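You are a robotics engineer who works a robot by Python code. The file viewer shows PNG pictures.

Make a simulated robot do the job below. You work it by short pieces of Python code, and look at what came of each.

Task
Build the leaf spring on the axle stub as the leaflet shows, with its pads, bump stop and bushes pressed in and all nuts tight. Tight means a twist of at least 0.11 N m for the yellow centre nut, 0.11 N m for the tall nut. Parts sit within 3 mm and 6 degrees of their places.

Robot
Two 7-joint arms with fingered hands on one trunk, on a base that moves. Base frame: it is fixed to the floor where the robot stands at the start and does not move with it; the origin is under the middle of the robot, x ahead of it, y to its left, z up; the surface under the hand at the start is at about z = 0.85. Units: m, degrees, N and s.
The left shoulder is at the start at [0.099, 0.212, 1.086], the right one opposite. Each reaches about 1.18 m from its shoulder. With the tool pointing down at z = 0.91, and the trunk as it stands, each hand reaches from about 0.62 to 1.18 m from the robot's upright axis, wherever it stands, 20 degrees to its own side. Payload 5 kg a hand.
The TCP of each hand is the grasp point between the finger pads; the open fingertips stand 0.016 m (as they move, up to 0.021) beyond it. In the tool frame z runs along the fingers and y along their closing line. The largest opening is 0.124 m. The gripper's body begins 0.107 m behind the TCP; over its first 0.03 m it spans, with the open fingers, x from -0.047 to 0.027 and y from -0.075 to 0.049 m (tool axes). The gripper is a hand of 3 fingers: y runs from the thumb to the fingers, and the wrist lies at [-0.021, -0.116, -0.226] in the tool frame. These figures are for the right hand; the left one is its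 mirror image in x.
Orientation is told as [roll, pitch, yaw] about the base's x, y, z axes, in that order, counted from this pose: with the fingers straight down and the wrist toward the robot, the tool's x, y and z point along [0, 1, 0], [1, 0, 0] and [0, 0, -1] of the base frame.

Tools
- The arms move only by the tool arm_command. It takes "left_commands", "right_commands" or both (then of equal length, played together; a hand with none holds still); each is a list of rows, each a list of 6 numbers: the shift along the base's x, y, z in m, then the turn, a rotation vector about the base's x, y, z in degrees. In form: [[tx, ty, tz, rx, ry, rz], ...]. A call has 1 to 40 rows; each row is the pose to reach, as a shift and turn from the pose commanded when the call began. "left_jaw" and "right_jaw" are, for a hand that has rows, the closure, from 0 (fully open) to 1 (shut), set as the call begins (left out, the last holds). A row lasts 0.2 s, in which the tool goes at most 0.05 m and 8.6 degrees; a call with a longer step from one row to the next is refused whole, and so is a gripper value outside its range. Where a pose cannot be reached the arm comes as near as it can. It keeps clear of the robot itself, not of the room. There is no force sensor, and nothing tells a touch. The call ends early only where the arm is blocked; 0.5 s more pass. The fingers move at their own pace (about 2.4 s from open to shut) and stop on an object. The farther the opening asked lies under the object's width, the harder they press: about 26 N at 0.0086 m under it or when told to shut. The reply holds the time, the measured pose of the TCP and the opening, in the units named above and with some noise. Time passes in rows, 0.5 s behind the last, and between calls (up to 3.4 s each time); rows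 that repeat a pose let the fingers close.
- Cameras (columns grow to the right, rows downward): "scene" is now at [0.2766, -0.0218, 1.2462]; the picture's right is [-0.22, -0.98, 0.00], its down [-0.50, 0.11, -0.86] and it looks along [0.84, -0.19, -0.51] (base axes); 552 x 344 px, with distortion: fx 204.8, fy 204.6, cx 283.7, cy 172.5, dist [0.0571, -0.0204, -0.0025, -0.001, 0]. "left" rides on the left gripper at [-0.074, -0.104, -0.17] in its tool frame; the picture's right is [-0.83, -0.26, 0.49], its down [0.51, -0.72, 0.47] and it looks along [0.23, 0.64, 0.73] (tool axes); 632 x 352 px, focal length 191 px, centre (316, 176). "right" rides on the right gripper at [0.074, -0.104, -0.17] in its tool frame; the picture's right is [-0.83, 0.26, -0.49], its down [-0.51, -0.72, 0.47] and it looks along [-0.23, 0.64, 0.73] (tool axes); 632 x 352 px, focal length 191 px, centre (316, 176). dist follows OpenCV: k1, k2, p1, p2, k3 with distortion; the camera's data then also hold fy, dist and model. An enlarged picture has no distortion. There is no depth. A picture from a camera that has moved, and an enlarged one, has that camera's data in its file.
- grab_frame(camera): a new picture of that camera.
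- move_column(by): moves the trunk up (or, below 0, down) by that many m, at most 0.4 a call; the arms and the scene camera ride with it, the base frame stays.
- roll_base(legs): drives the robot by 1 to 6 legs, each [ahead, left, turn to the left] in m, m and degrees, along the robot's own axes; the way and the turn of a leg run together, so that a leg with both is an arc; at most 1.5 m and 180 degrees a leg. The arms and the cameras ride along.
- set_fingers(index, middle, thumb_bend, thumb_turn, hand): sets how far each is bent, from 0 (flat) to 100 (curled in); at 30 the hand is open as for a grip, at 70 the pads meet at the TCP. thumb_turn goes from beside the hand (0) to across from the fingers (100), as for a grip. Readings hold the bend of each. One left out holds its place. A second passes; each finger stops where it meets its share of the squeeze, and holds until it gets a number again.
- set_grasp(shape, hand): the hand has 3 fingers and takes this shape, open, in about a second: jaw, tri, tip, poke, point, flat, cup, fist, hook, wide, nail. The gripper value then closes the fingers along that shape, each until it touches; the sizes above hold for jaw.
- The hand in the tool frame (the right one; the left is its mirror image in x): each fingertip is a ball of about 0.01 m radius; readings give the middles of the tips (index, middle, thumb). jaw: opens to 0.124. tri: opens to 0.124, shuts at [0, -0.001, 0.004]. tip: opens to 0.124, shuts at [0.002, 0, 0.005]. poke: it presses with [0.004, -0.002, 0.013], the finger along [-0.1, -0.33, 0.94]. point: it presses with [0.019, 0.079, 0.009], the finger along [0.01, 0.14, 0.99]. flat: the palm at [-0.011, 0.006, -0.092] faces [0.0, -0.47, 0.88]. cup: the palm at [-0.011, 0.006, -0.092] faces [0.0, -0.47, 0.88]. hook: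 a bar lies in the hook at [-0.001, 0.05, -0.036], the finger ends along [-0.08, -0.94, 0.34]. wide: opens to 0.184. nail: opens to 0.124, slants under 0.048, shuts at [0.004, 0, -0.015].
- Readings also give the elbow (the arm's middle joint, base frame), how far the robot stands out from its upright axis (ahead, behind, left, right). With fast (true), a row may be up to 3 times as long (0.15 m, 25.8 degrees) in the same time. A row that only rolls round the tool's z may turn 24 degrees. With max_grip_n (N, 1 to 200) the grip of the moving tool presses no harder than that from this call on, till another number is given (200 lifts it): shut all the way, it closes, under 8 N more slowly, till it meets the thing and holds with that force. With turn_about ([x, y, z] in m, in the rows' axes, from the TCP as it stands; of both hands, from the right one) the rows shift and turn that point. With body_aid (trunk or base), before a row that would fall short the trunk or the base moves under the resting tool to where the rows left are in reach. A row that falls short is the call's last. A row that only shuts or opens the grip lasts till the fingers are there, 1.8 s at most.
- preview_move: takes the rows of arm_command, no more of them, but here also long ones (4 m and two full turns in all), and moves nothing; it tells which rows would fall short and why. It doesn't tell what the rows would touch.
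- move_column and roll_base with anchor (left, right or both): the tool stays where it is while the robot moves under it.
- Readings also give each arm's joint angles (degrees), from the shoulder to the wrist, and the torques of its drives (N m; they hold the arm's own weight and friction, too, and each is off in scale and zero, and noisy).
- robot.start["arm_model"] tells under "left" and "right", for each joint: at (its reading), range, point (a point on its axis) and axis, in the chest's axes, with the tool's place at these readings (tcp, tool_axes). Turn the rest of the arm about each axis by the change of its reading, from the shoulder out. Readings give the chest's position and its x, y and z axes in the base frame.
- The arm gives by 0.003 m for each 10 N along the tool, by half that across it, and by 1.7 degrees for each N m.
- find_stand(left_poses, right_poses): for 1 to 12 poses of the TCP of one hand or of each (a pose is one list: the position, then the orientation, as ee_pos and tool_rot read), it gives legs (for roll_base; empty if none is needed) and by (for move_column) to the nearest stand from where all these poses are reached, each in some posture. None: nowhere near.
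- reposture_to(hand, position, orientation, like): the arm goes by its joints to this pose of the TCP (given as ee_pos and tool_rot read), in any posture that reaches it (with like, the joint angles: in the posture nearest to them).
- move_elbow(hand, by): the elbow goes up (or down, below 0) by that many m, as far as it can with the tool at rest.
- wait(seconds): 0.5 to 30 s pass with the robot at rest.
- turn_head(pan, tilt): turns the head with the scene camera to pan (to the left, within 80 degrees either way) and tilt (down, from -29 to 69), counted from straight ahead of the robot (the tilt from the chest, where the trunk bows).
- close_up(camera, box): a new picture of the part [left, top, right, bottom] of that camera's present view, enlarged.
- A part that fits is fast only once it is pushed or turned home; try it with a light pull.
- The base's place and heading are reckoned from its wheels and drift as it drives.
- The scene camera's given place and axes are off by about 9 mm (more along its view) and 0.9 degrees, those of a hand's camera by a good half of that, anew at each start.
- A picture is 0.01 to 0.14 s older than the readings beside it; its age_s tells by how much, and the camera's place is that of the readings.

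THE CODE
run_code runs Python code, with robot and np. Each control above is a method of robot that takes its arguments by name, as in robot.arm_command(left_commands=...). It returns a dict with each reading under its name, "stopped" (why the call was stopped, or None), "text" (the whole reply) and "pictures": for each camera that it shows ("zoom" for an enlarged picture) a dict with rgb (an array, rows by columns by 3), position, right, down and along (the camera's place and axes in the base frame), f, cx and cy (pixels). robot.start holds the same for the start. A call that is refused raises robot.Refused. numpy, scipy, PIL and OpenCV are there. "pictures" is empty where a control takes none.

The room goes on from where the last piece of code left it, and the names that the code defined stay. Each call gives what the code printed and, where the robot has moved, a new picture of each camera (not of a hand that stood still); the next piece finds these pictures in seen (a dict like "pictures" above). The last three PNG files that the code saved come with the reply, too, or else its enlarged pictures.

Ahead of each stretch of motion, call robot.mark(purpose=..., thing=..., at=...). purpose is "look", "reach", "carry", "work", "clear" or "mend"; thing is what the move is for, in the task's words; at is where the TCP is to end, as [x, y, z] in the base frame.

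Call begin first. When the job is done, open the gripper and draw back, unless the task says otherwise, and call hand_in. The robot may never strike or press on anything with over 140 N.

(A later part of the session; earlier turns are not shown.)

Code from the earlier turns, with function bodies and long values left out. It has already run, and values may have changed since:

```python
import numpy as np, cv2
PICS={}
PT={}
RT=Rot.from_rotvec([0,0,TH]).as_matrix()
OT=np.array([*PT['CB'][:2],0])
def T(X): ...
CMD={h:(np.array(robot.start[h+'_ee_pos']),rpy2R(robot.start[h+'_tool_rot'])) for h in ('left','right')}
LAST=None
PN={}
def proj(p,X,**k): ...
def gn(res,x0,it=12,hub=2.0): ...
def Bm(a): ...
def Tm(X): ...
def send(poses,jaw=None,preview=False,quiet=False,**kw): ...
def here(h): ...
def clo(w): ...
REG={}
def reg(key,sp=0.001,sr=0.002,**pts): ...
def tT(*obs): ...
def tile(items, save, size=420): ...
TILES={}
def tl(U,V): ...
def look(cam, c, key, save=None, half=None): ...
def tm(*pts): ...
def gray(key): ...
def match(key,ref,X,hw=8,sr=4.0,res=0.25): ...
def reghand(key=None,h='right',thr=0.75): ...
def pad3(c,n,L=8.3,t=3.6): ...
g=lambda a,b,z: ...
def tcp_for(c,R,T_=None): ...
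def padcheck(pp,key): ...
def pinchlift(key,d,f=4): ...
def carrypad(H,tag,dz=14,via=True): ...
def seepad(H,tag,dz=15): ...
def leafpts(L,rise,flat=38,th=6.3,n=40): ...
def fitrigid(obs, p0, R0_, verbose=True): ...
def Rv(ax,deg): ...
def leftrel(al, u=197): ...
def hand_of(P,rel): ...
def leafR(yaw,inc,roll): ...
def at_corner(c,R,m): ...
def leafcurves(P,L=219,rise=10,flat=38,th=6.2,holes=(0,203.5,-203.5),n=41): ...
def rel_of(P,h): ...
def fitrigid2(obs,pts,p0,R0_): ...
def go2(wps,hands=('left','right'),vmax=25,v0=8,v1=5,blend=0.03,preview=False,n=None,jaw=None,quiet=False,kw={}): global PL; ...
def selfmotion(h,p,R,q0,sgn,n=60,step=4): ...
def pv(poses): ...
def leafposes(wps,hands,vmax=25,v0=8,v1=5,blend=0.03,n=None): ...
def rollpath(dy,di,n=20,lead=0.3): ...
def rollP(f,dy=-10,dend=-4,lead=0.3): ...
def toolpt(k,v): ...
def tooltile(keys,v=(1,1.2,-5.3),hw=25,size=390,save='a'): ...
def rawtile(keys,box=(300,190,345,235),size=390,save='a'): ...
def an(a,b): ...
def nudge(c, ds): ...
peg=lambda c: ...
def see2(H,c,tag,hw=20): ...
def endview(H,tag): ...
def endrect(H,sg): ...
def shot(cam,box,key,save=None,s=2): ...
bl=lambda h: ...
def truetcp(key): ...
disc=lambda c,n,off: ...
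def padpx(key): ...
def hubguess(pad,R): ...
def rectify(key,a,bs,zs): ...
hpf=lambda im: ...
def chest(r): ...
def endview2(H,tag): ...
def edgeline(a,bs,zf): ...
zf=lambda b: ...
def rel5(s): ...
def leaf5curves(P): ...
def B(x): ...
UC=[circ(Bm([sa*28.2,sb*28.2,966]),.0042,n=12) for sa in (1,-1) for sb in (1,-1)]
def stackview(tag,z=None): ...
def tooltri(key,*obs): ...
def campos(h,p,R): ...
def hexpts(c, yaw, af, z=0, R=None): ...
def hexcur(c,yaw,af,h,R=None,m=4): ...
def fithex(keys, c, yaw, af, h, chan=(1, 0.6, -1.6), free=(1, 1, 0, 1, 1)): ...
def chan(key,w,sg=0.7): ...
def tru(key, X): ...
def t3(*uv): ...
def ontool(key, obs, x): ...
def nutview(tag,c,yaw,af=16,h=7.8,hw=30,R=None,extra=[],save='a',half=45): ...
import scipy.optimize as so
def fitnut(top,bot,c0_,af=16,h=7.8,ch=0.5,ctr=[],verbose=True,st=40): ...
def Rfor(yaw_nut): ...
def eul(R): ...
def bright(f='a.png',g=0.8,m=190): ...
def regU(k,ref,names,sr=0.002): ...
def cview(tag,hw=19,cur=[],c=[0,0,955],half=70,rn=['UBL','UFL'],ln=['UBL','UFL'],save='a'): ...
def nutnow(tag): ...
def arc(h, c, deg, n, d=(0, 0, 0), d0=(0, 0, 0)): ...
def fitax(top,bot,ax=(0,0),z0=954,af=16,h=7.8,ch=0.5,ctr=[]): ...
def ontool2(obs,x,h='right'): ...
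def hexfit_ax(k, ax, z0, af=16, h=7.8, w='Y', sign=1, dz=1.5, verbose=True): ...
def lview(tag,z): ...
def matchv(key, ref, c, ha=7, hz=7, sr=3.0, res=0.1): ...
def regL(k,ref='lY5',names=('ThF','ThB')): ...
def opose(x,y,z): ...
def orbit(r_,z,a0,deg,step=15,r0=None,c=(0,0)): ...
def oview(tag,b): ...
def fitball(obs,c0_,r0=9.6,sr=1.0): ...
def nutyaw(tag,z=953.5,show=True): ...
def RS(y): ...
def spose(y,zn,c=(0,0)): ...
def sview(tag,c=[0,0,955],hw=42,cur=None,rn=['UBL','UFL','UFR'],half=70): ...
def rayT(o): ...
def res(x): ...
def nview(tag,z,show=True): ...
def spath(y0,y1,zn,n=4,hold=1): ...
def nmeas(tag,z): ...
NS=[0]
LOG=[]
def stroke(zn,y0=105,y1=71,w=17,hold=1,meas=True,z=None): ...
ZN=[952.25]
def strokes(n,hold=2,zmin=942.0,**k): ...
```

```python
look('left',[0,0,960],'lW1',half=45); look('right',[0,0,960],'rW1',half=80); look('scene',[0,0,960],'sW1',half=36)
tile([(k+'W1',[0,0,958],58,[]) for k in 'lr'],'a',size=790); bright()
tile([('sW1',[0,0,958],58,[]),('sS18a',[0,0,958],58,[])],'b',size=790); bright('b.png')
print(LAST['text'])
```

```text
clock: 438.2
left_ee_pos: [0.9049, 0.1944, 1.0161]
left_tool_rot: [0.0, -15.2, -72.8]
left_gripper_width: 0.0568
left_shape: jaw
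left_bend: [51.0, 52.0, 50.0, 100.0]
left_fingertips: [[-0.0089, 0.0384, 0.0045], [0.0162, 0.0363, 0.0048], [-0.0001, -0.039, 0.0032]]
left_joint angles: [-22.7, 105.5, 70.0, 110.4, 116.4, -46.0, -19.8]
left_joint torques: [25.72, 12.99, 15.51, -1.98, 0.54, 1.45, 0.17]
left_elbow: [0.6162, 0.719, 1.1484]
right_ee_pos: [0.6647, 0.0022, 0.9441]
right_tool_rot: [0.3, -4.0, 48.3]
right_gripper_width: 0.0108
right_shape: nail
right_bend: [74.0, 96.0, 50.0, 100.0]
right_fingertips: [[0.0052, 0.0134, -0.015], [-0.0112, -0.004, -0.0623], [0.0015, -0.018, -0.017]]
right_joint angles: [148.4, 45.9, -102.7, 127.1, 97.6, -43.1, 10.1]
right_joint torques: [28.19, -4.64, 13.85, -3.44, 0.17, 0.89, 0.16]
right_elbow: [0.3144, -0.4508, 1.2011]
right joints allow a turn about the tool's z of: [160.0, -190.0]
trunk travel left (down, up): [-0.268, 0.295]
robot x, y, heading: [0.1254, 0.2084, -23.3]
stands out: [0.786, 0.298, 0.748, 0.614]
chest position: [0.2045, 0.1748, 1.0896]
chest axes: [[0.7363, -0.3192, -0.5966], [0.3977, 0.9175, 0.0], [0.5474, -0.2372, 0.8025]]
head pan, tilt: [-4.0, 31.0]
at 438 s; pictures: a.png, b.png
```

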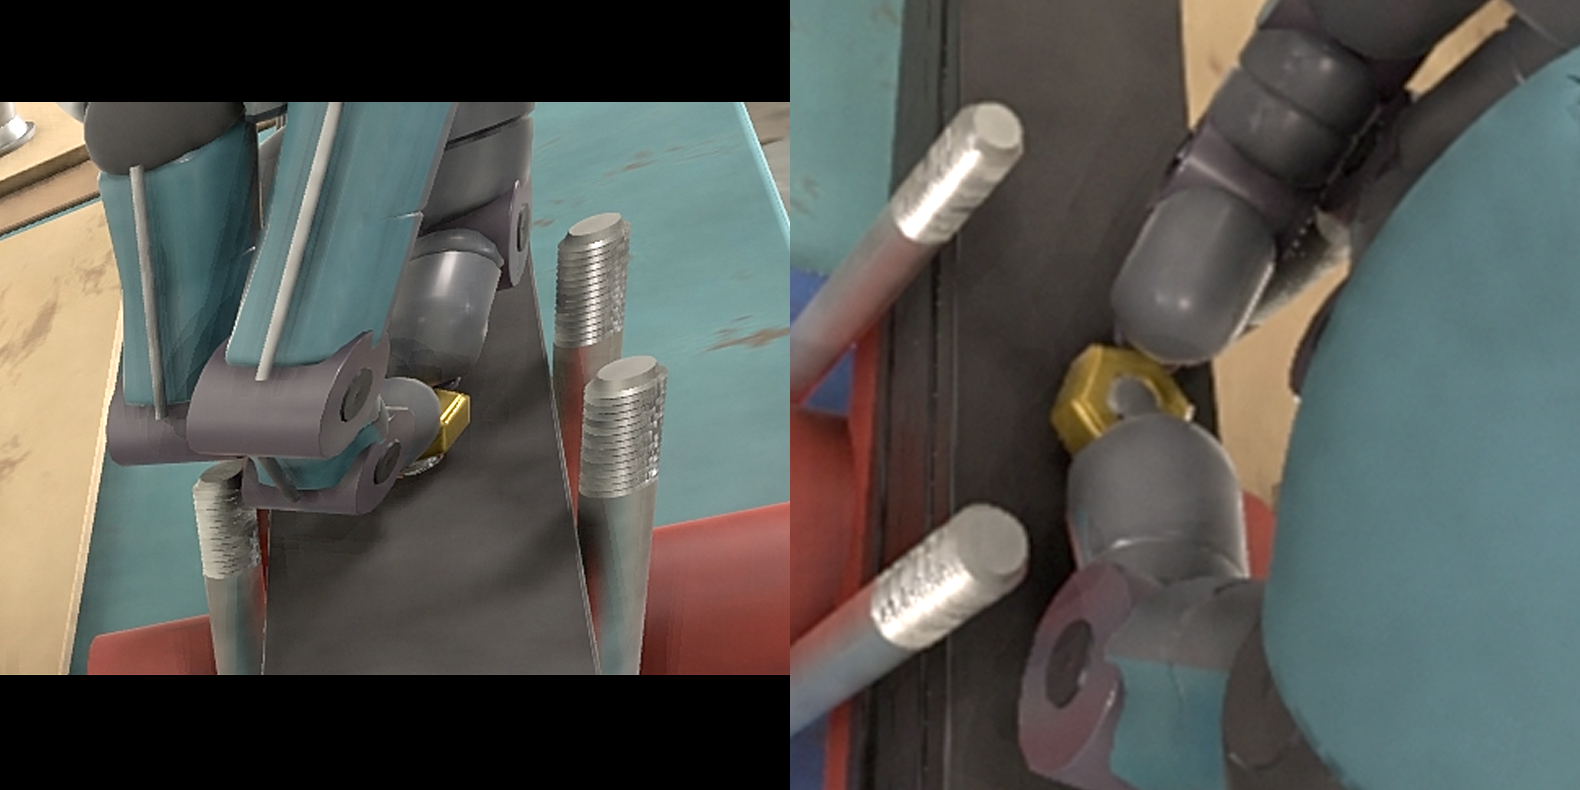

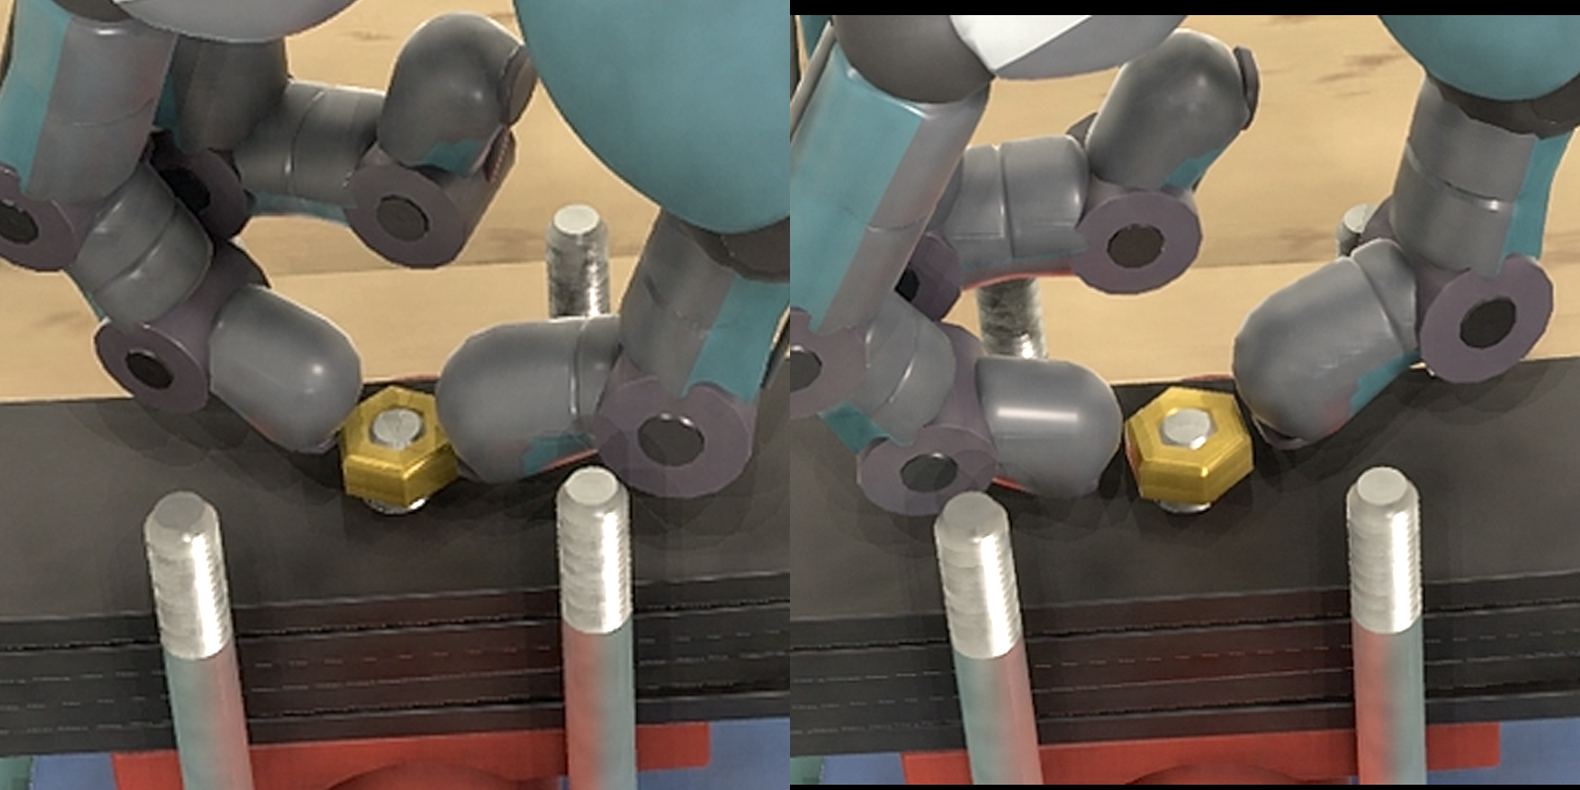

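```python
OFFR=np.array([-4.2,1.5,-1.8])
def stroke(zn,y0=108,y1=68,w=16.5,hold=2,meas=True,z=None,yprev=[71]):
    NS[0]+=1; t0=LAST['clock']
    ps=spath(yprev[0],y0,zn,n=5); ps[0]=CMD['right']
    r=send({'right':ps},{'right':clo(w)},quiet=True); a_=nmeas('S%da'%NS[0],z) if meas else (0,0); w0=r['right_gripper_width']; f0=r['right_fingertips']
    r=send({'right':spath(y0,y1,zn,n=5,hold=hold)},{'right':1.0},quiet=True); b_=nmeas('S%db'%NS[0],z) if meas else (0,0); yprev[0]=y1; f1=r['right_fingertips']
    LOG.append((a_,b_)); print(NS[0],'open z %.2f yaw %.0f | turned z %.2f yaw %.0f'%(*a_,*b_),'w',w0,r['right_gripper_width'],'x',[round(f[i][0]*1000,1) for f in (f0,f1) for i in (0,2)],'t %.1f'%(r['clock']-t0),'q1',r['right_joint angles'][0],r['stopped'])
    return b_
def strokes(n,hold=2,zmin=942.0,dz=2.0,**k):
    for i in range(n):
        b_=stroke(max(ZN[0]-dz,zmin),z=ZN[0],hold=hold,**k)
        zo=LOG[-1][0][0]
        ZN[0]=ZN[0]-0.13+0.3*np.clip(zo-ZN[0],-.5,.5)
        if LAST['stopped']: break
strokes(5)
tile([('sS%d%s'%(i,j),[0,0,955],26,[]) for i in (NS[0]-1,NS[0]) for j in 'ab'],'a',size=400); bright(); print(ZN)
look('left',[0,0,960],'lW1',half=45); look('right',[0,0,960],'rW1',half=80)
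tile([(k+'W1',[0,0,958],58,[]) for k in 'lr'],'b',size=600); bright('b.png')
```

```text
19 open z 951.66 yaw 37 | turned z 951.03 yaw 45 w 0.0169 0.0087 x [5.4, 2.3, 5.1, 4.1] t 5.0 q1 149.7 None
20 open z 950.70 yaw 46 | turned z 952.17 yaw 6 w 0.0173 0.0095 x [4.2, 3.4, 4.9, 0.9] t 5.4 q1 150.5 None
21 open z 952.20 yaw 5 | turned z 951.78 yaw 9 w 0.0176 0.0097 x [4.3, 1.8, 6.1, 1.8] t 4.6 q1 150.5 None
22 open z 950.80 yaw 34 | turned z 950.47 yaw 46 w 0.0162 0.0086 x [5.6, 3.4, 5.1, 3.3] t 4.9 q1 151.4 None
23 open z 950.11 yaw 44 | turned z 950.86 yaw 38 w 0.0166 0.0091 x [5.6, 3.0, 7.7, 1.3] t 4.9 q1 152.2 None
[np.float64(950.4393749999997)]
at 463 s; pictures: scene, right, a.png, b.png
```

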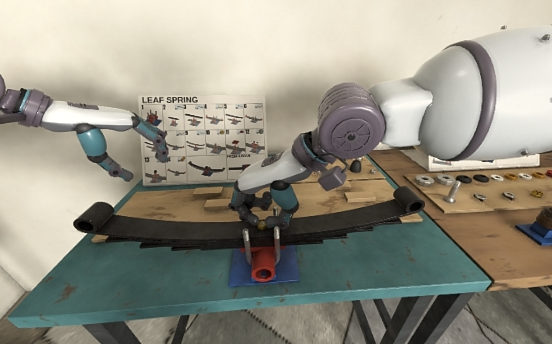

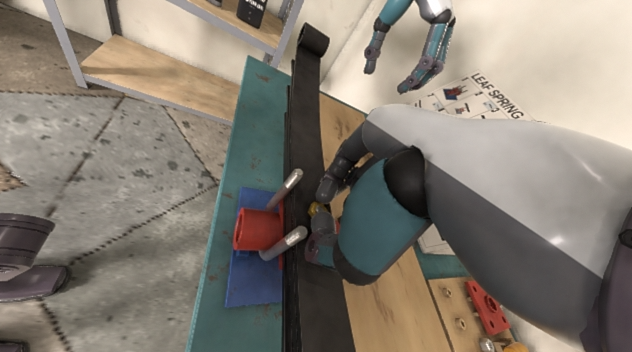

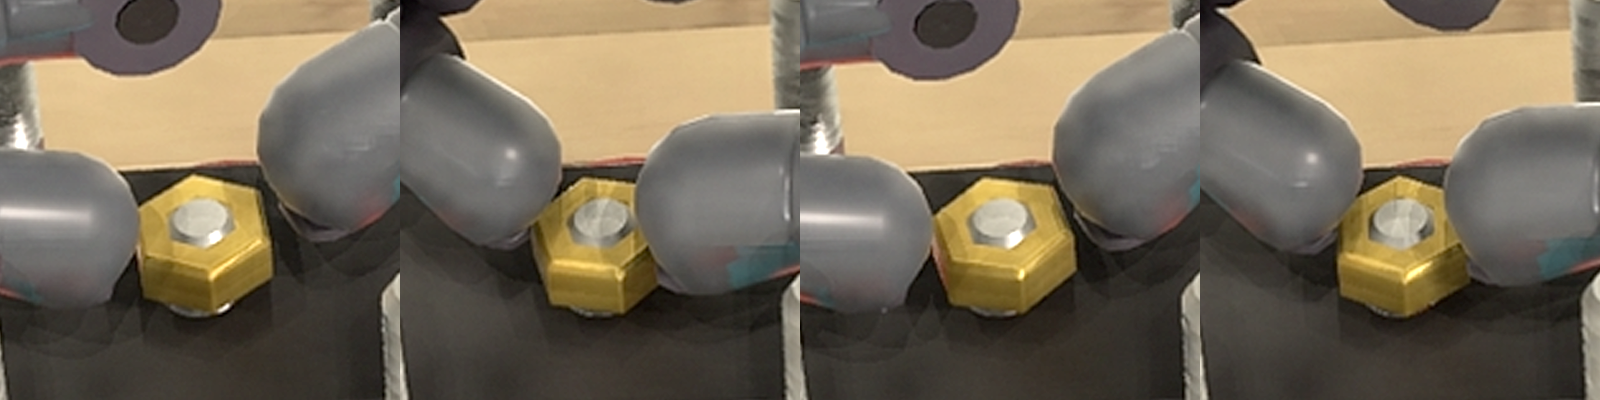

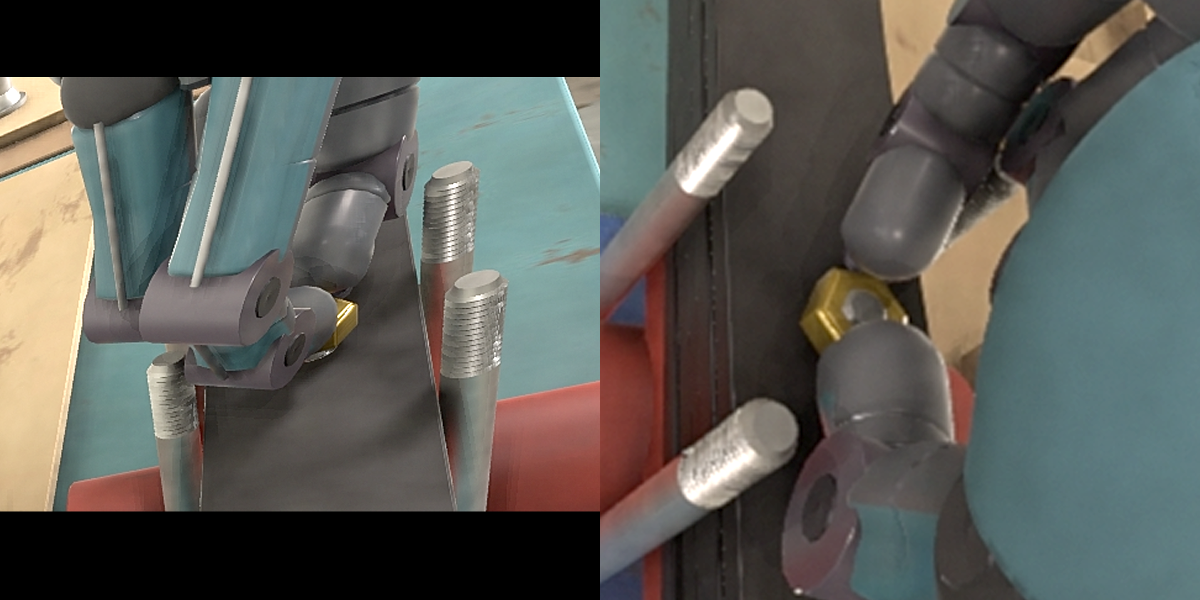

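```python
ZN[0]=950.1
strokes(10)
tile([('sS%d%s'%(i,j),[0,0,952],26,[]) for i in (NS[0]-1,NS[0]) for j in 'ab'],'a',size=400); bright(); print(ZN)
look('left',[0,0,960],'lW1',half=45); look('right',[0,0,960],'rW1',half=80)
tile([(k+'W1',[0,0,955],40,[]) for k in 'lr'],'b',size=600); bright('b.png')
```

```text
24 open z 950.40 yaw 32 | turned z 951.12 yaw 18 w 0.0158 0.0073 x [5.3, 2.6, 8.2, -0.7] t 5.2 q1 150.6 None
25 open z 950.12 yaw 44 | turned z 951.45 yaw 13 w 0.0172 0.0092 x [4.7, 3.6, 6.0, -0.1] t 5.0 q1 152.1 None
26 open z 950.04 yaw 31 | turned z 951.13 yaw 17 w 0.0168 0.0088 x [4.8, 3.7, 5.1, 1.9] t 4.9 q1 149.4 None
27 open z 949.79 yaw 39 | turned z 951.61 yaw 2 w 0.0169 0.0082 x [5.2, 2.5, 5.0, 2.6] t 4.8 q1 151.2 None
28 open z 949.62 yaw 44 | turned z 952.64 yaw 11 w 0.0175 0.0101 x [4.7, 2.3, 6.6, 2.2] t 4.8 q1 151.2 None
29 open z 950.09 yaw 8 | turned z 949.20 yaw 41 w 0.0176 0.0088 x [5.3, 3.0, 6.0, 1.9] t 4.6 q1 150.8 None
30 open z 949.63 yaw 41 | turned z 950.85 yaw 28 w 0.0167 0.0098 x [5.1, 3.0, 12.2, -1.6] t 5.0 q1 150.6 None
31 open z 949.50 yaw 35 | turned z 950.40 yaw 4 w 0.0181 0.0092 x [5.2, 3.3, 4.5, 1.9] t 5.1 q1 150.8 None
32 open z 949.12 yaw 41 | turned z 948.91 yaw 18 w 0.0172 0.0081 x [4.7, 2.6, 14.9, 0.5] t 5.0 q1 150.9 None
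33 open z 949.59 yaw 15 | turned z 950.01 yaw 2 w 0.0168 0.0092 x [4.8, 3.6, 5.8, 2.5] t 4.9 q1 151.0 None
[np.float64(949.1468750000003)]
at 512 s; pictures: scene, a.png, b.png
```

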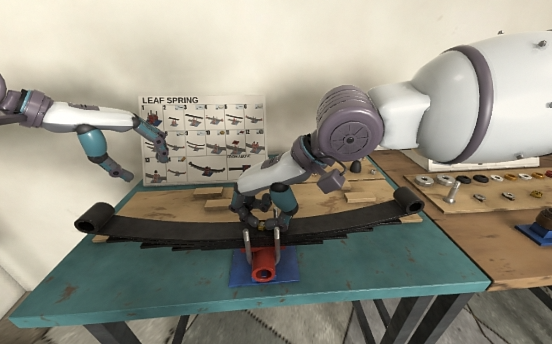

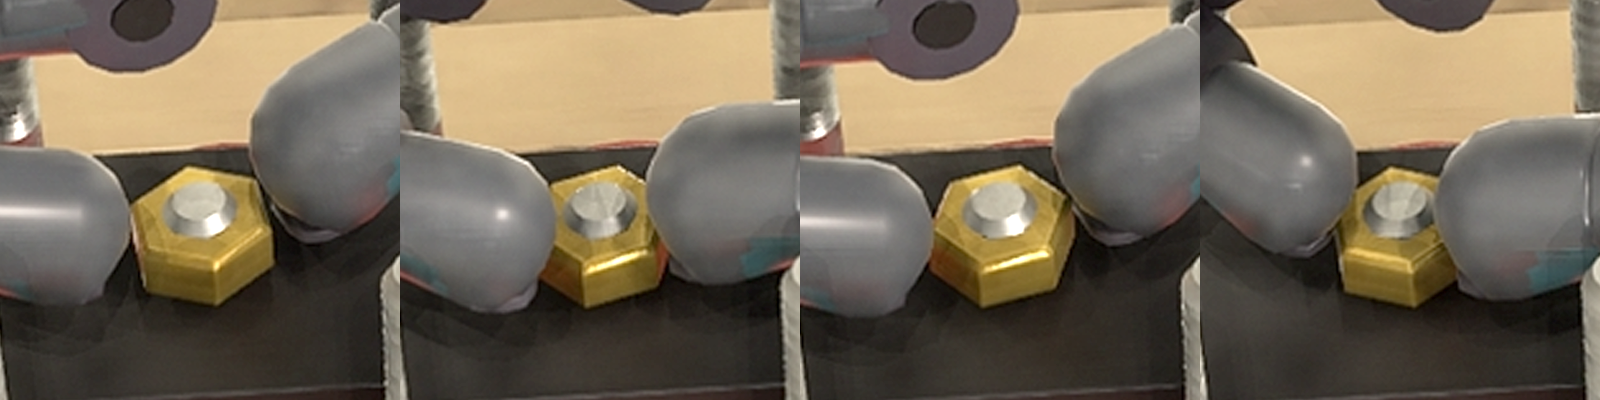

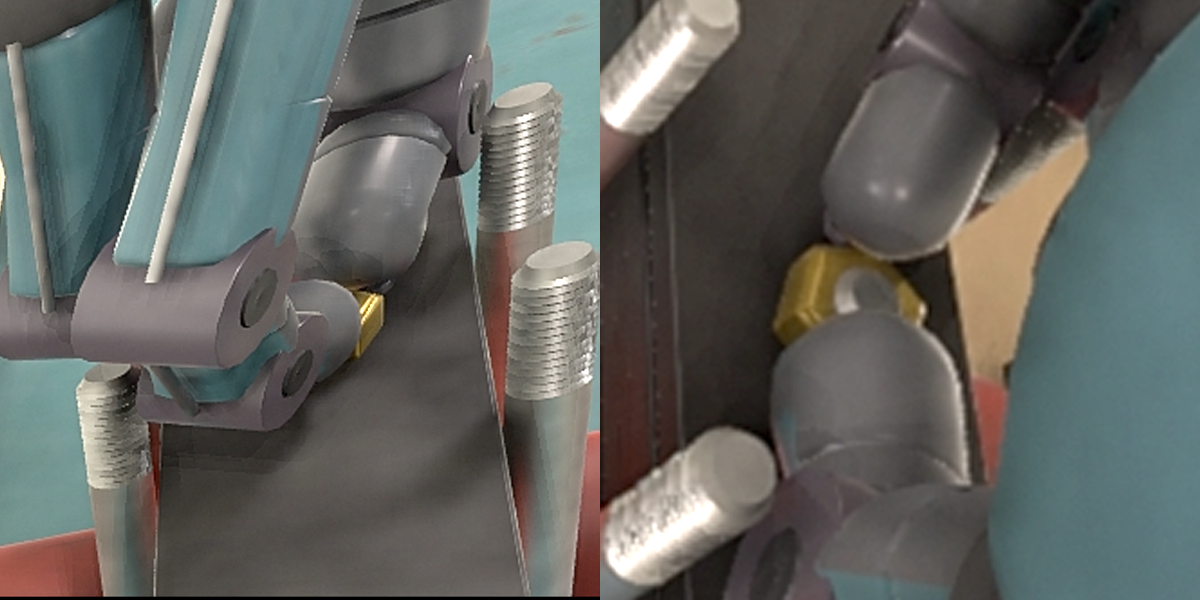

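```python
strokes(8)
tile([('sS%da'%i,[0,0,948],16,[]) for i in range(NS[0]-7,NS[0]+1)],'a',size=200); bright(); print(ZN)
tile([('sS%db'%i,[0,0,950],26,[]) for i in range(NS[0]-7,NS[0]+1)],'b',size=200); bright('b.png')
```

```text
34 open z 948.83 yaw 38 | turned z 952.62 yaw 4 w 0.0156 0.0101 x [4.2, 2.5, 5.2, 2.6] t 4.6 q1 151.3 None
35 open z 948.69 yaw 0 | turned z 950.30 yaw 15 w 0.0167 0.0092 x [4.6, 2.6, 5.1, 1.2] t 4.5 q1 151.8 None
36 open z 950.98 yaw 4 | turned z 949.84 yaw 33 w 0.0158 0.0071 x [4.4, 2.7, 11.8, 2.4] t 4.9 q1 151.0 None
37 open z 950.74 yaw 45 | turned z 950.34 yaw 17 w 0.0167 0.0082 x [4.8, 2.6, 8.3, 1.1] t 5.2 q1 151.4 None
38 open z 950.31 yaw 10 | turned z 949.36 yaw 13 w 0.0166 0.0075 x [5.0, 2.7, 4.8, 1.7] t 5.0 q1 151.2 None
39 open z 950.04 yaw 40 | turned z 950.51 yaw 51 w 0.017 0.0092 x [4.5, 3.4, 5.2, 4.2] t 5.1 q1 150.3 None
40 open z 951.45 yaw 44 | turned z 947.39 yaw 52 w 0.0172 0.007 x [5.0, 4.1, 13.4, -0.2] t 5.0 q1 150.1 None
41 open z 952.84 yaw 49 | turned z 949.66 yaw 24 w 0.0165 0.0079 x [5.0, 2.7, 5.9, 0.6] t 5.0 q1 150.8 None
[np.float64(948.8418750000001)]
at 552 s; pictures: scene, a.png, b.png
```

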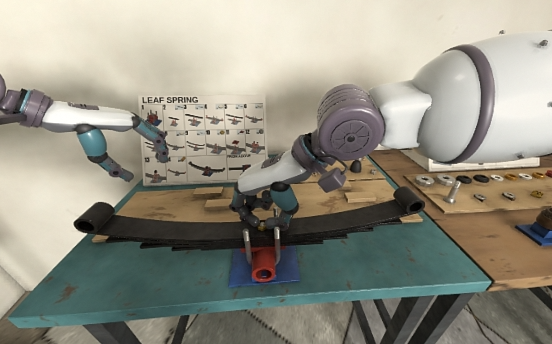

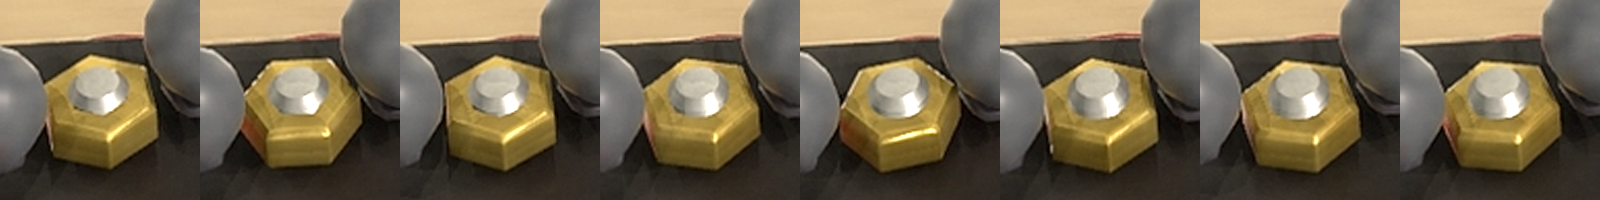

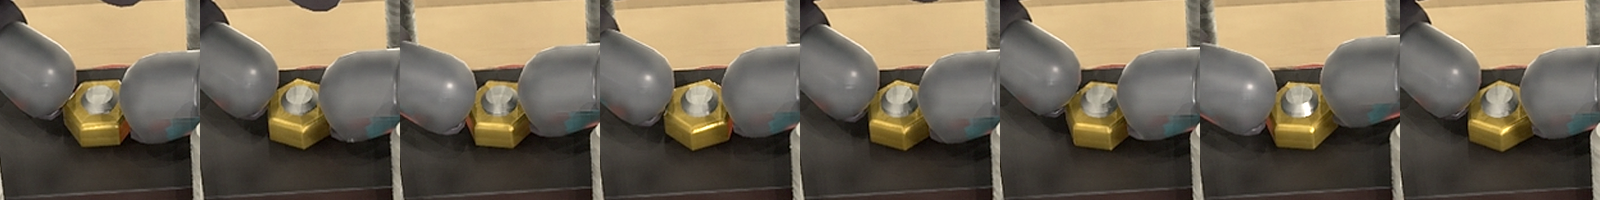

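```python
def hexfit2(k,ax,z0,af=16,h=7.8,dz=1.5,verbose=False):
    p=PICS[k]; im=p['rgb'].astype(np.float32); Yv=(im[...,0]+im[...,1])/2-im[...,2]; L_=im.mean(2)
    u=proj(k,Bm([ax[0],ax[1],z0-4]))/p['s']; S=4; hw=48
    Mx=np.array([[S,0,hw*S-S*(u[0]-.5)-.5],[0,S,hw*S-S*(u[1]-.5)-.5]])
    wp=lambda a: cv2.warpAffine(a,Mx,(2*hw*S,2*hw*S),flags=cv2.INTER_LINEAR)
    Yv=wp(Yv); L_=wp(L_); Bl=wp(im[...,2])
    ym=np.percentile(Yv[L_>0][np.abs(Yv[L_>0])<300],97)
    W_=np.clip((Yv/ym-0.3)*5,-1,1); fing=(W_<0)&(Bl>np.percentile(Bl[int(hw*S*1.7):],60)*1.5+4); W_[fing]*=0.25
    def sc(z,y,db=0):
        c=[ax[0],ax[1]+db,z]; P_=np.vstack([hexpts(c,y,af-1.6,0),hexpts(c,y,af-.3,-.8),hexpts(c,y,af-.3,-h+.3)])
        uv=(proj(k,OT+(P_/1000)@RT.T)/p['s']-u)*S+hw*S-.5
        m=np.zeros(W_.shape,np.uint8); cv2.fillConvexPoly(m,cv2.convexHull((uv*16).round().astype(np.int32)),255,cv2.LINE_AA,4); return float((W_*m).sum())
    b,z,y=max([(sc(z,y),z,y) for z in np.arange(z0-dz,z0+dz+.01,.5) for y in range(0,60,6)])
    x=np.array([z,y,0.]); st=np.array([.25,3,.2])
    for it in range(4):
        imp=True
        while imp:
            imp=False
            for i in range(3):
                for s_ in (1,-1):
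                    y=x.copy(); y[i]+=s_*st[i]; v_=sc(*y)
                    if v_>b: b=v_; x=y; imp=True
        st/=2
    return x[0],x[1]%60
o=[]
for i in range(1,42):
    z0=953-i*0.125; o.append(hexfit2('sS%da'%i,(0,0),z0))
print([(i+1,round(a_,2),round(b_)) for i,(a_,b_) in enumerate(np.array(o).tolist())])
tile([('sS%da'%i,[0,0,948],16,hexcur([0,0,o[i-1][0]],o[i-1][1],16,7.8)) for i in range(38,42)],'a',size=400); bright()
```

```text
[(1, 953.88, 50), (2, 953.88, 40), (3, 953.75, 2), (4, 953.62, 42), (5, 953.38, 59), (6, 953.44, 46), (7, 953.31, 9), (8, 953.12, 50), (9, 953.16, 44), (10, 952.88, 3), (11, 952.94, 42), (12, 952.62, 0), (13, 952.69, 45), (14, 952.47, 3), (15, 952.44, 47), (16, 952.44, 43), (17, 952.31, 3), (18, 952.25, 48), (19, 952.31, 42), (20, 952.0, 49), (21, 951.81, 6), (22, 951.78, 42), (23, 951.5, 48), (24, 951.5, 40), (25, 951.12, 50), (26, 951.25, 29), (27, 950.94, 44), (28, 950.69, 50), (29, 950.69, 9), (30, 950.5, 46), (31, 950.5, 44), (32, 950.19, 48), (33, 950.16, 12), (34, 950.06, 45), (35, 949.78, 60), (36, 949.62, 43), (37, 949.44, 50), (38, 949.44, 9), (39, 949.25, 46), (40, 948.94, 51), (41, 949.03, 52)]
at 552 s; pictures: a.png
```

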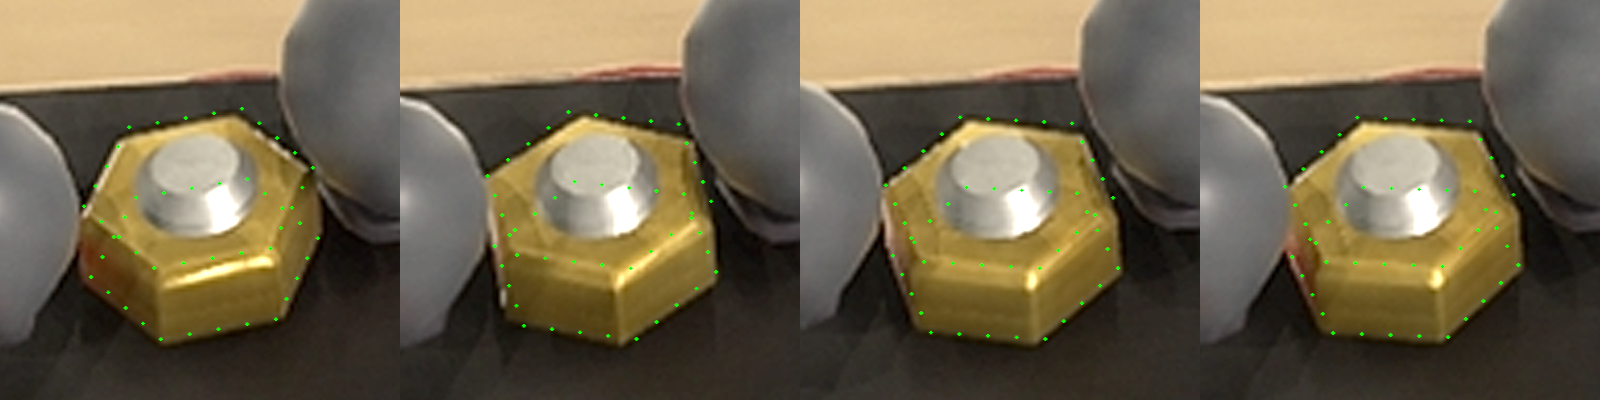

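```python
def nmeas(tag,z):
    k='s'+tag; look('scene',[0,0,955],k); pts={}
    for n in ['UFL','UFR']:
        m=match(k,'sY13',PT[n],hw=4.5)
        if m and m[1]>0.8: pts[n]=m[0]
    if pts:
        p=PICS[k]; res=lambda x: np.concatenate([(proj(k,PT[n],pn=x)-uv)/1.0 for n,uv in pts.items()]+[(x-PN[PICS['sY19']['pose']])/([.002]*3+[.002]*3)])
        PN[p['pose']]=gn(res,np.zeros(6),4).x
    return hexfit2(k,(0,0),z,dz=1.0)
ZN[0]=948.9
strokes(7,dz=3.1)
tile([('sS%da'%i,[0,0,948],16,[]) for i in range(NS[0]-6,NS[0]+1)],'a',size=225); bright(); print(ZN)
tile([('sS%db'%i,[0,0,950],26,[]) for i in range(NS[0]-6,NS[0]+1)],'b',size=225); bright('b.png')
```

```text
42 open z 949.02 yaw 26 | turned z 948.40 yaw 46 w 0.0165 0.0088 x [4.6, 3.6, 5.7, 4.4] t 4.9 q1 150.5 None
43 open z 948.71 yaw 51 | turned z 948.37 yaw 38 w 0.0175 0.0093 x [5.8, 3.2, 5.6, 0.8] t 4.8 q1 150.5 None
44 open z 948.65 yaw 46 | turned z 948.24 yaw 50 w 0.0173 0.0084 x [4.9, 3.1, 11.1, -0.6] t 5.5 q1 151.4 None
45 open z 948.77 yaw 51 | turned z 948.39 yaw 39 w 0.0171 0.0098 x [5.9, 2.7, 5.7, 2.7] t 4.9 q1 151.0 None
46 open z 948.71 yaw 47 | turned z 948.37 yaw 28 w 0.0166 0.0102 x [5.3, 1.1, 5.5, -0.2] t 4.7 q1 151.3 None
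47 open z 948.78 yaw 26 | turned z 948.32 yaw 23 w 0.0169 0.01 x [5.3, 3.3, 5.7, -1.3] t 4.8 q1 150.1 None
48 open z 948.77 yaw 24 | turned z 948.39 yaw 23 w 0.0176 0.0107 x [5.4, 2.9, 5.0, -1.7] t 4.8 q1 150.8 None
[np.float64(948.374375)]
at 586 s; pictures: scene, right, a.png, b.png
```

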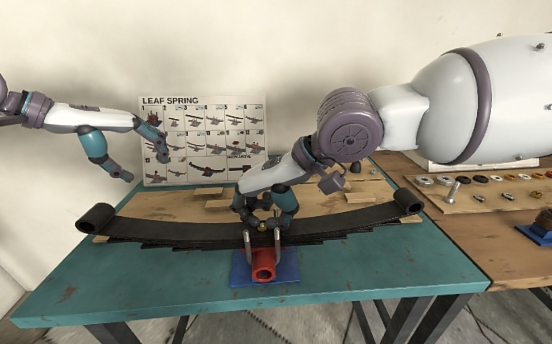

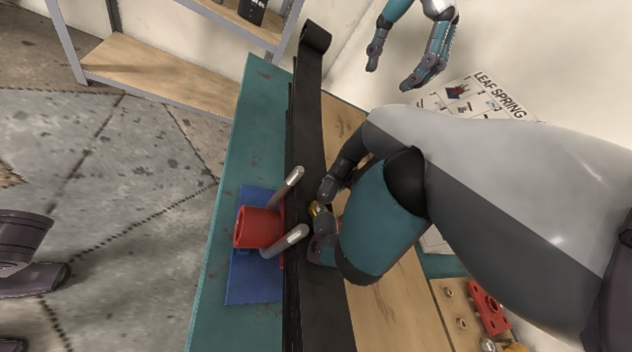

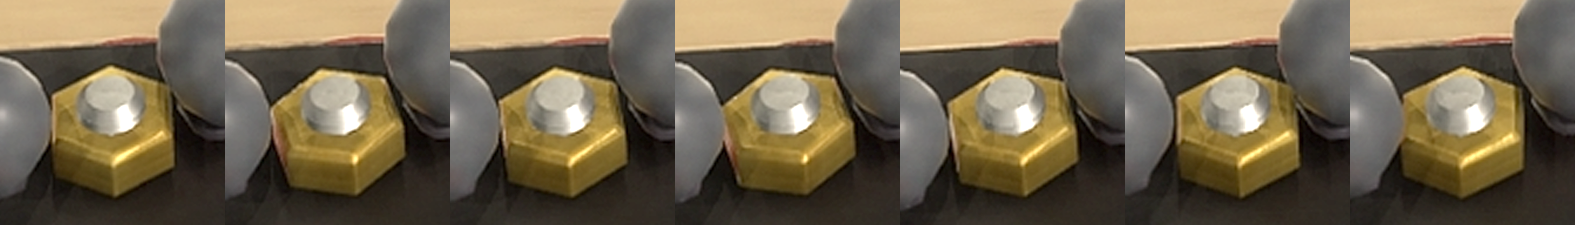

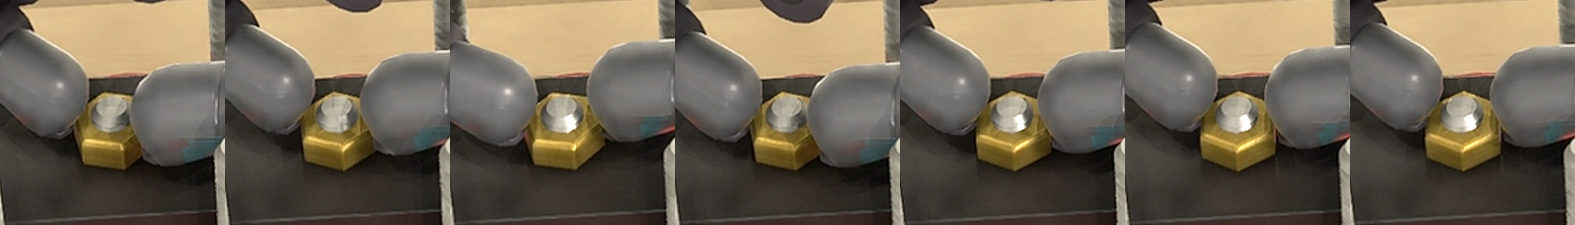

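```python
tile([('sS1a',[0,0,945],13,[]),('sS48a',[0,0,945],13,[])],'a',size=780); bright(m=150,g=0.7)
print(LAST['right_fingertips'],Tm(LAST['right_ee_pos']),here('right')[0],LAST['right_joint torques'],LAST['chest position'])
look('left',[0,0,960],'lW1',half=45); look('right',[0,0,960],'rW1',half=80); look('scene',[0,0,960],'sW1',half=36)
TS=dict(TILES)
tile([(k+'W1',[0,0,958],50,[]) for k in 'slr'],'b',size=530); bright('b.png'); TILES.update(TS)
```

```text
[[0.005, 0.0152, -0.0149], [-0.0117, -0.0036, -0.0717], [-0.0017, -0.0175, -0.0168]] [  1.4627   1.2069 941.2   ] [ -0.259    0.5766 938.924 ] [28.9, -7.66, 14.65, -2.22, 0.77, 1.16, 0.45] [0.2034, 0.1741, 1.0922]
at 586 s; pictures: a.png, b.png
```

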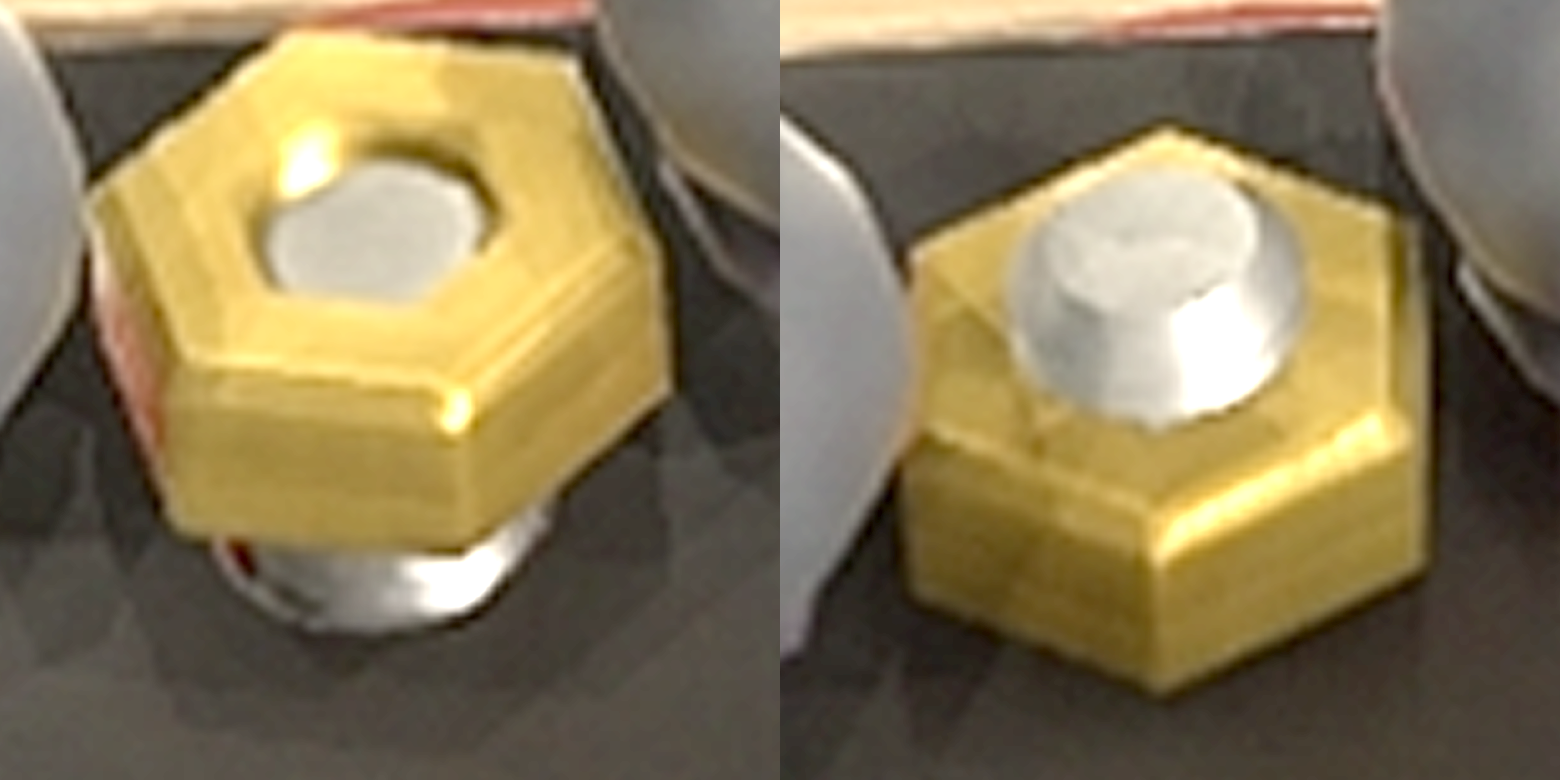

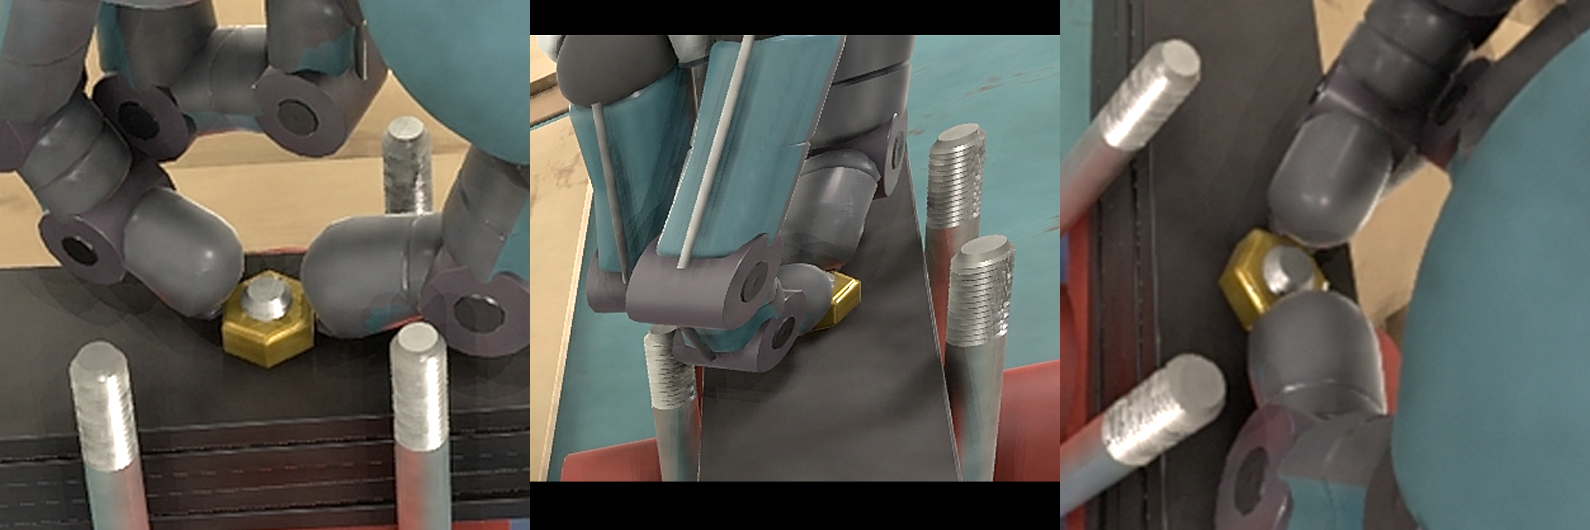

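```python
rim=[tl(*u) for u in [(212,545),(250,597),(310,628),(380,633),(450,622),(520,572),(553,515)]]
def fitrim(obs,z0,r0):
    rs=[rayT(o) for o in obs]
    def res(x): return [np.linalg.norm((C+d*(x[0]-C[2])/d[2])[:2]-[0,x[2]])-x[1] for C,d in rs]
    s=so.least_squares(res,[z0,r0,0]); print('rim z,r,b',s.x.round(2),np.abs(s.fun).max().round(2))
fitrim(rim,940,5.7)
def fitcorn(obs,z0,y0):
    rs=[rayT(o) for o in obs]
    def res(x):
        H_=hexpts([0,x[3],x[0]],x[1],x[2]); o=[]
        for C,d in rs:
            D=H_-C; e=D-np.outer(D@d,d); o.append(e[np.argmin((e**2).sum(1))])
        return np.concatenate(o)
    s=so.least_squares(res,[z0,y0,16,0]); print('corners z,yaw,af,b',s.x.round(2),np.abs(s.fun).max().round(2))
fitcorn([tl(*u) for u in [(1160,696),(908,596),(1426,570)]],941,24)
fitcorn([tl(*u) for u in [(170,532),(465,553),(672,395)]],946,50)
fitrim([tl(*u) for u in [(1045,240),(1070,190),(1150,168),(1230,185),(1258,235),(1220,290),(1150,308),(1075,292)]],952,3.5)
fitrim([tl(*u) for u in [(268,240),(300,195),(380,158),(455,175),(485,215)]],952,3.5)
```

```text
rim z,r,b [939.74   5.82   0.57] 0.11
corners z,yaw,af,b [941.19  28.94  17.21   0.19] 0.05
corners z,yaw,af,b [946.61  46.34  17.07   0.13] 0.23
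rim z,r,b [952.03   3.42   0.21] 0.24
rim z,r,b [951.96   3.62  -0.08] 0.15
at 586 s; pictures: none, as the robot has not moved
```

```python
tile([(k+'W1',[0,0,958],50,UC) for k in 'sl'],'b',size=790); bright('b.png')
```

```text
at 586 s; pictures: b.png
```

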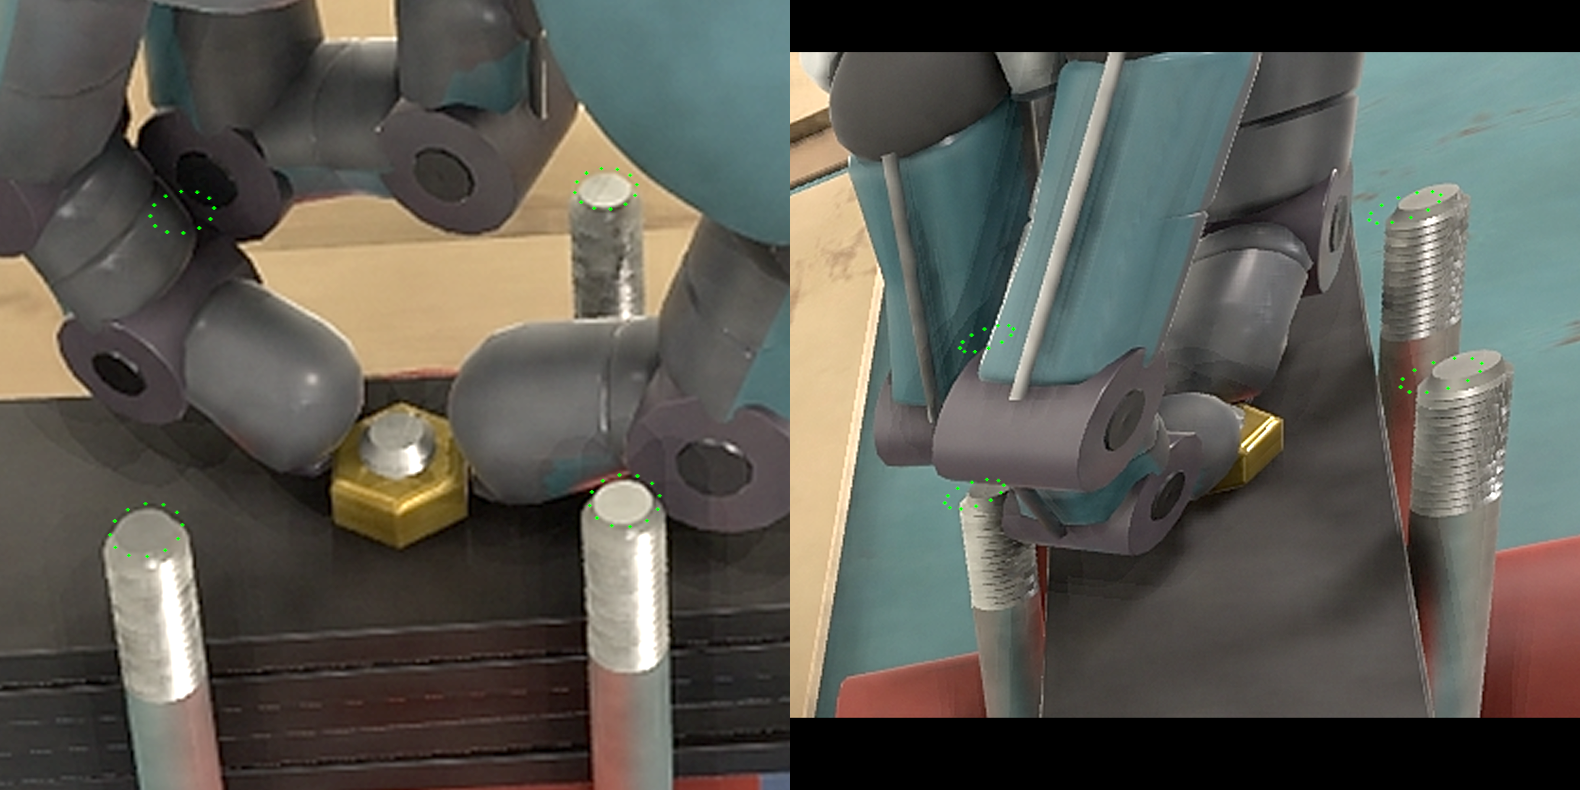

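```python
for k in ['sW1','lW1']: REG.pop(PICS[k]['pose'],None)
reg('sW1',sp=0.002,UFL=tl(146,533)[1:],UFR=tl(622,501)[1:],UBR=tl(604,189)[1:],CB=tl(398,428)[1:])
reg('lW1',sp=0.003,sr=0.005,UFL=tl(1467,364)[1:],UFR=tl(1427,198)[1:],UBL=tl(990,489)[1:])
Rt=RT.T@CMD['right'][1]
for nm,a_,b_ in [('index DIP',(117,373),(1168,494)),('thumb hub',(714,467),(1338,226))]:
    X,e=tT(tl(*a_),tl(*b_)); print(nm,X,e,'rel. nut axis in tool',(Rt.T@(X-[0,0,945.3])).round(1))
bI=fitball([tl(*u) for u in [(362,385),(345,340),(350,425),(290,470),(1239,425),(1222,400),(1190,392)]],[5,14,956.],9.6,0.3)
bT=fitball([tl(*u) for u in [(449,410),(462,360),(495,330),(465,465),(510,500),(1283,365),(1265,392),(1290,330)]],[-3,-18,956.],11,0.3)
print((Rt.T@(bI-[0,0,945.3])).round(1),(Rt.T@(bT-[0,0,945.3])).round(1))
```

```text
reg sW1 [ 1.8 -0.9 -0.1  0.3  0.   0.5] res 1.5
reg lW1 [ 1.1 -1.8 -2.8 -4.9 -1.9  0.5] res 1.3
index DIP [  5.1  35.3 960.3] [0.2, 0.2] rel. nut axis in tool [  8.5  35.6 -12.5]
thumb hub [-18.1 -39.6 960.3] [0.25, 0.25] rel. nut axis in tool [  1.9 -42.3 -18. ]
ball [  5.4  14.4 955.3   9.8] res 0.36
ball [  0.  -17.9 953.8  11.5] res 0.61
[ 0.4 16.  -8.9] [ -6.7 -15.9  -9.7]
at 586 s; pictures: none, as the robot has not moved
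```

```python
tile([('sS1a',[0,0,945],13,[]),('sS48a',[0,0,945],13,[])],'a',size=780)
fitrim([tl(*u) for u in [(1005,300),(1020,360),(1075,408),(1160,426),(1235,402),(1290,345),(1305,280)]],948,5)
fitcorn([tl(*u) for u in [(1168,127),(912,250),(1415,215),(1150,515),(1385,412)]],948,24)
fitcorn([tl(*u) for u in [(1158,555),(905,462),(1420,440)]],947,24)
look('left',[0,0,948],'lW2'); 
tile([('lW2',[-4,0,945],14,hexcur([0,0,948.0],28,17,8)+hexcur([0,0,940.0],28,17,0)),('lW2',[-4,0,945],14,[])],'a',size=780); bright(m=150,g=0.7)
```

```text
rim z,r,b [948.62   5.01   0.23] 0.19
corners z,yaw,af,b [948.04  29.16  15.95   0.25] 0.56
corners z,yaw,af,b [947.26  28.69  16.93  -0.09] 0.1
at 586 s; pictures: a.png
```

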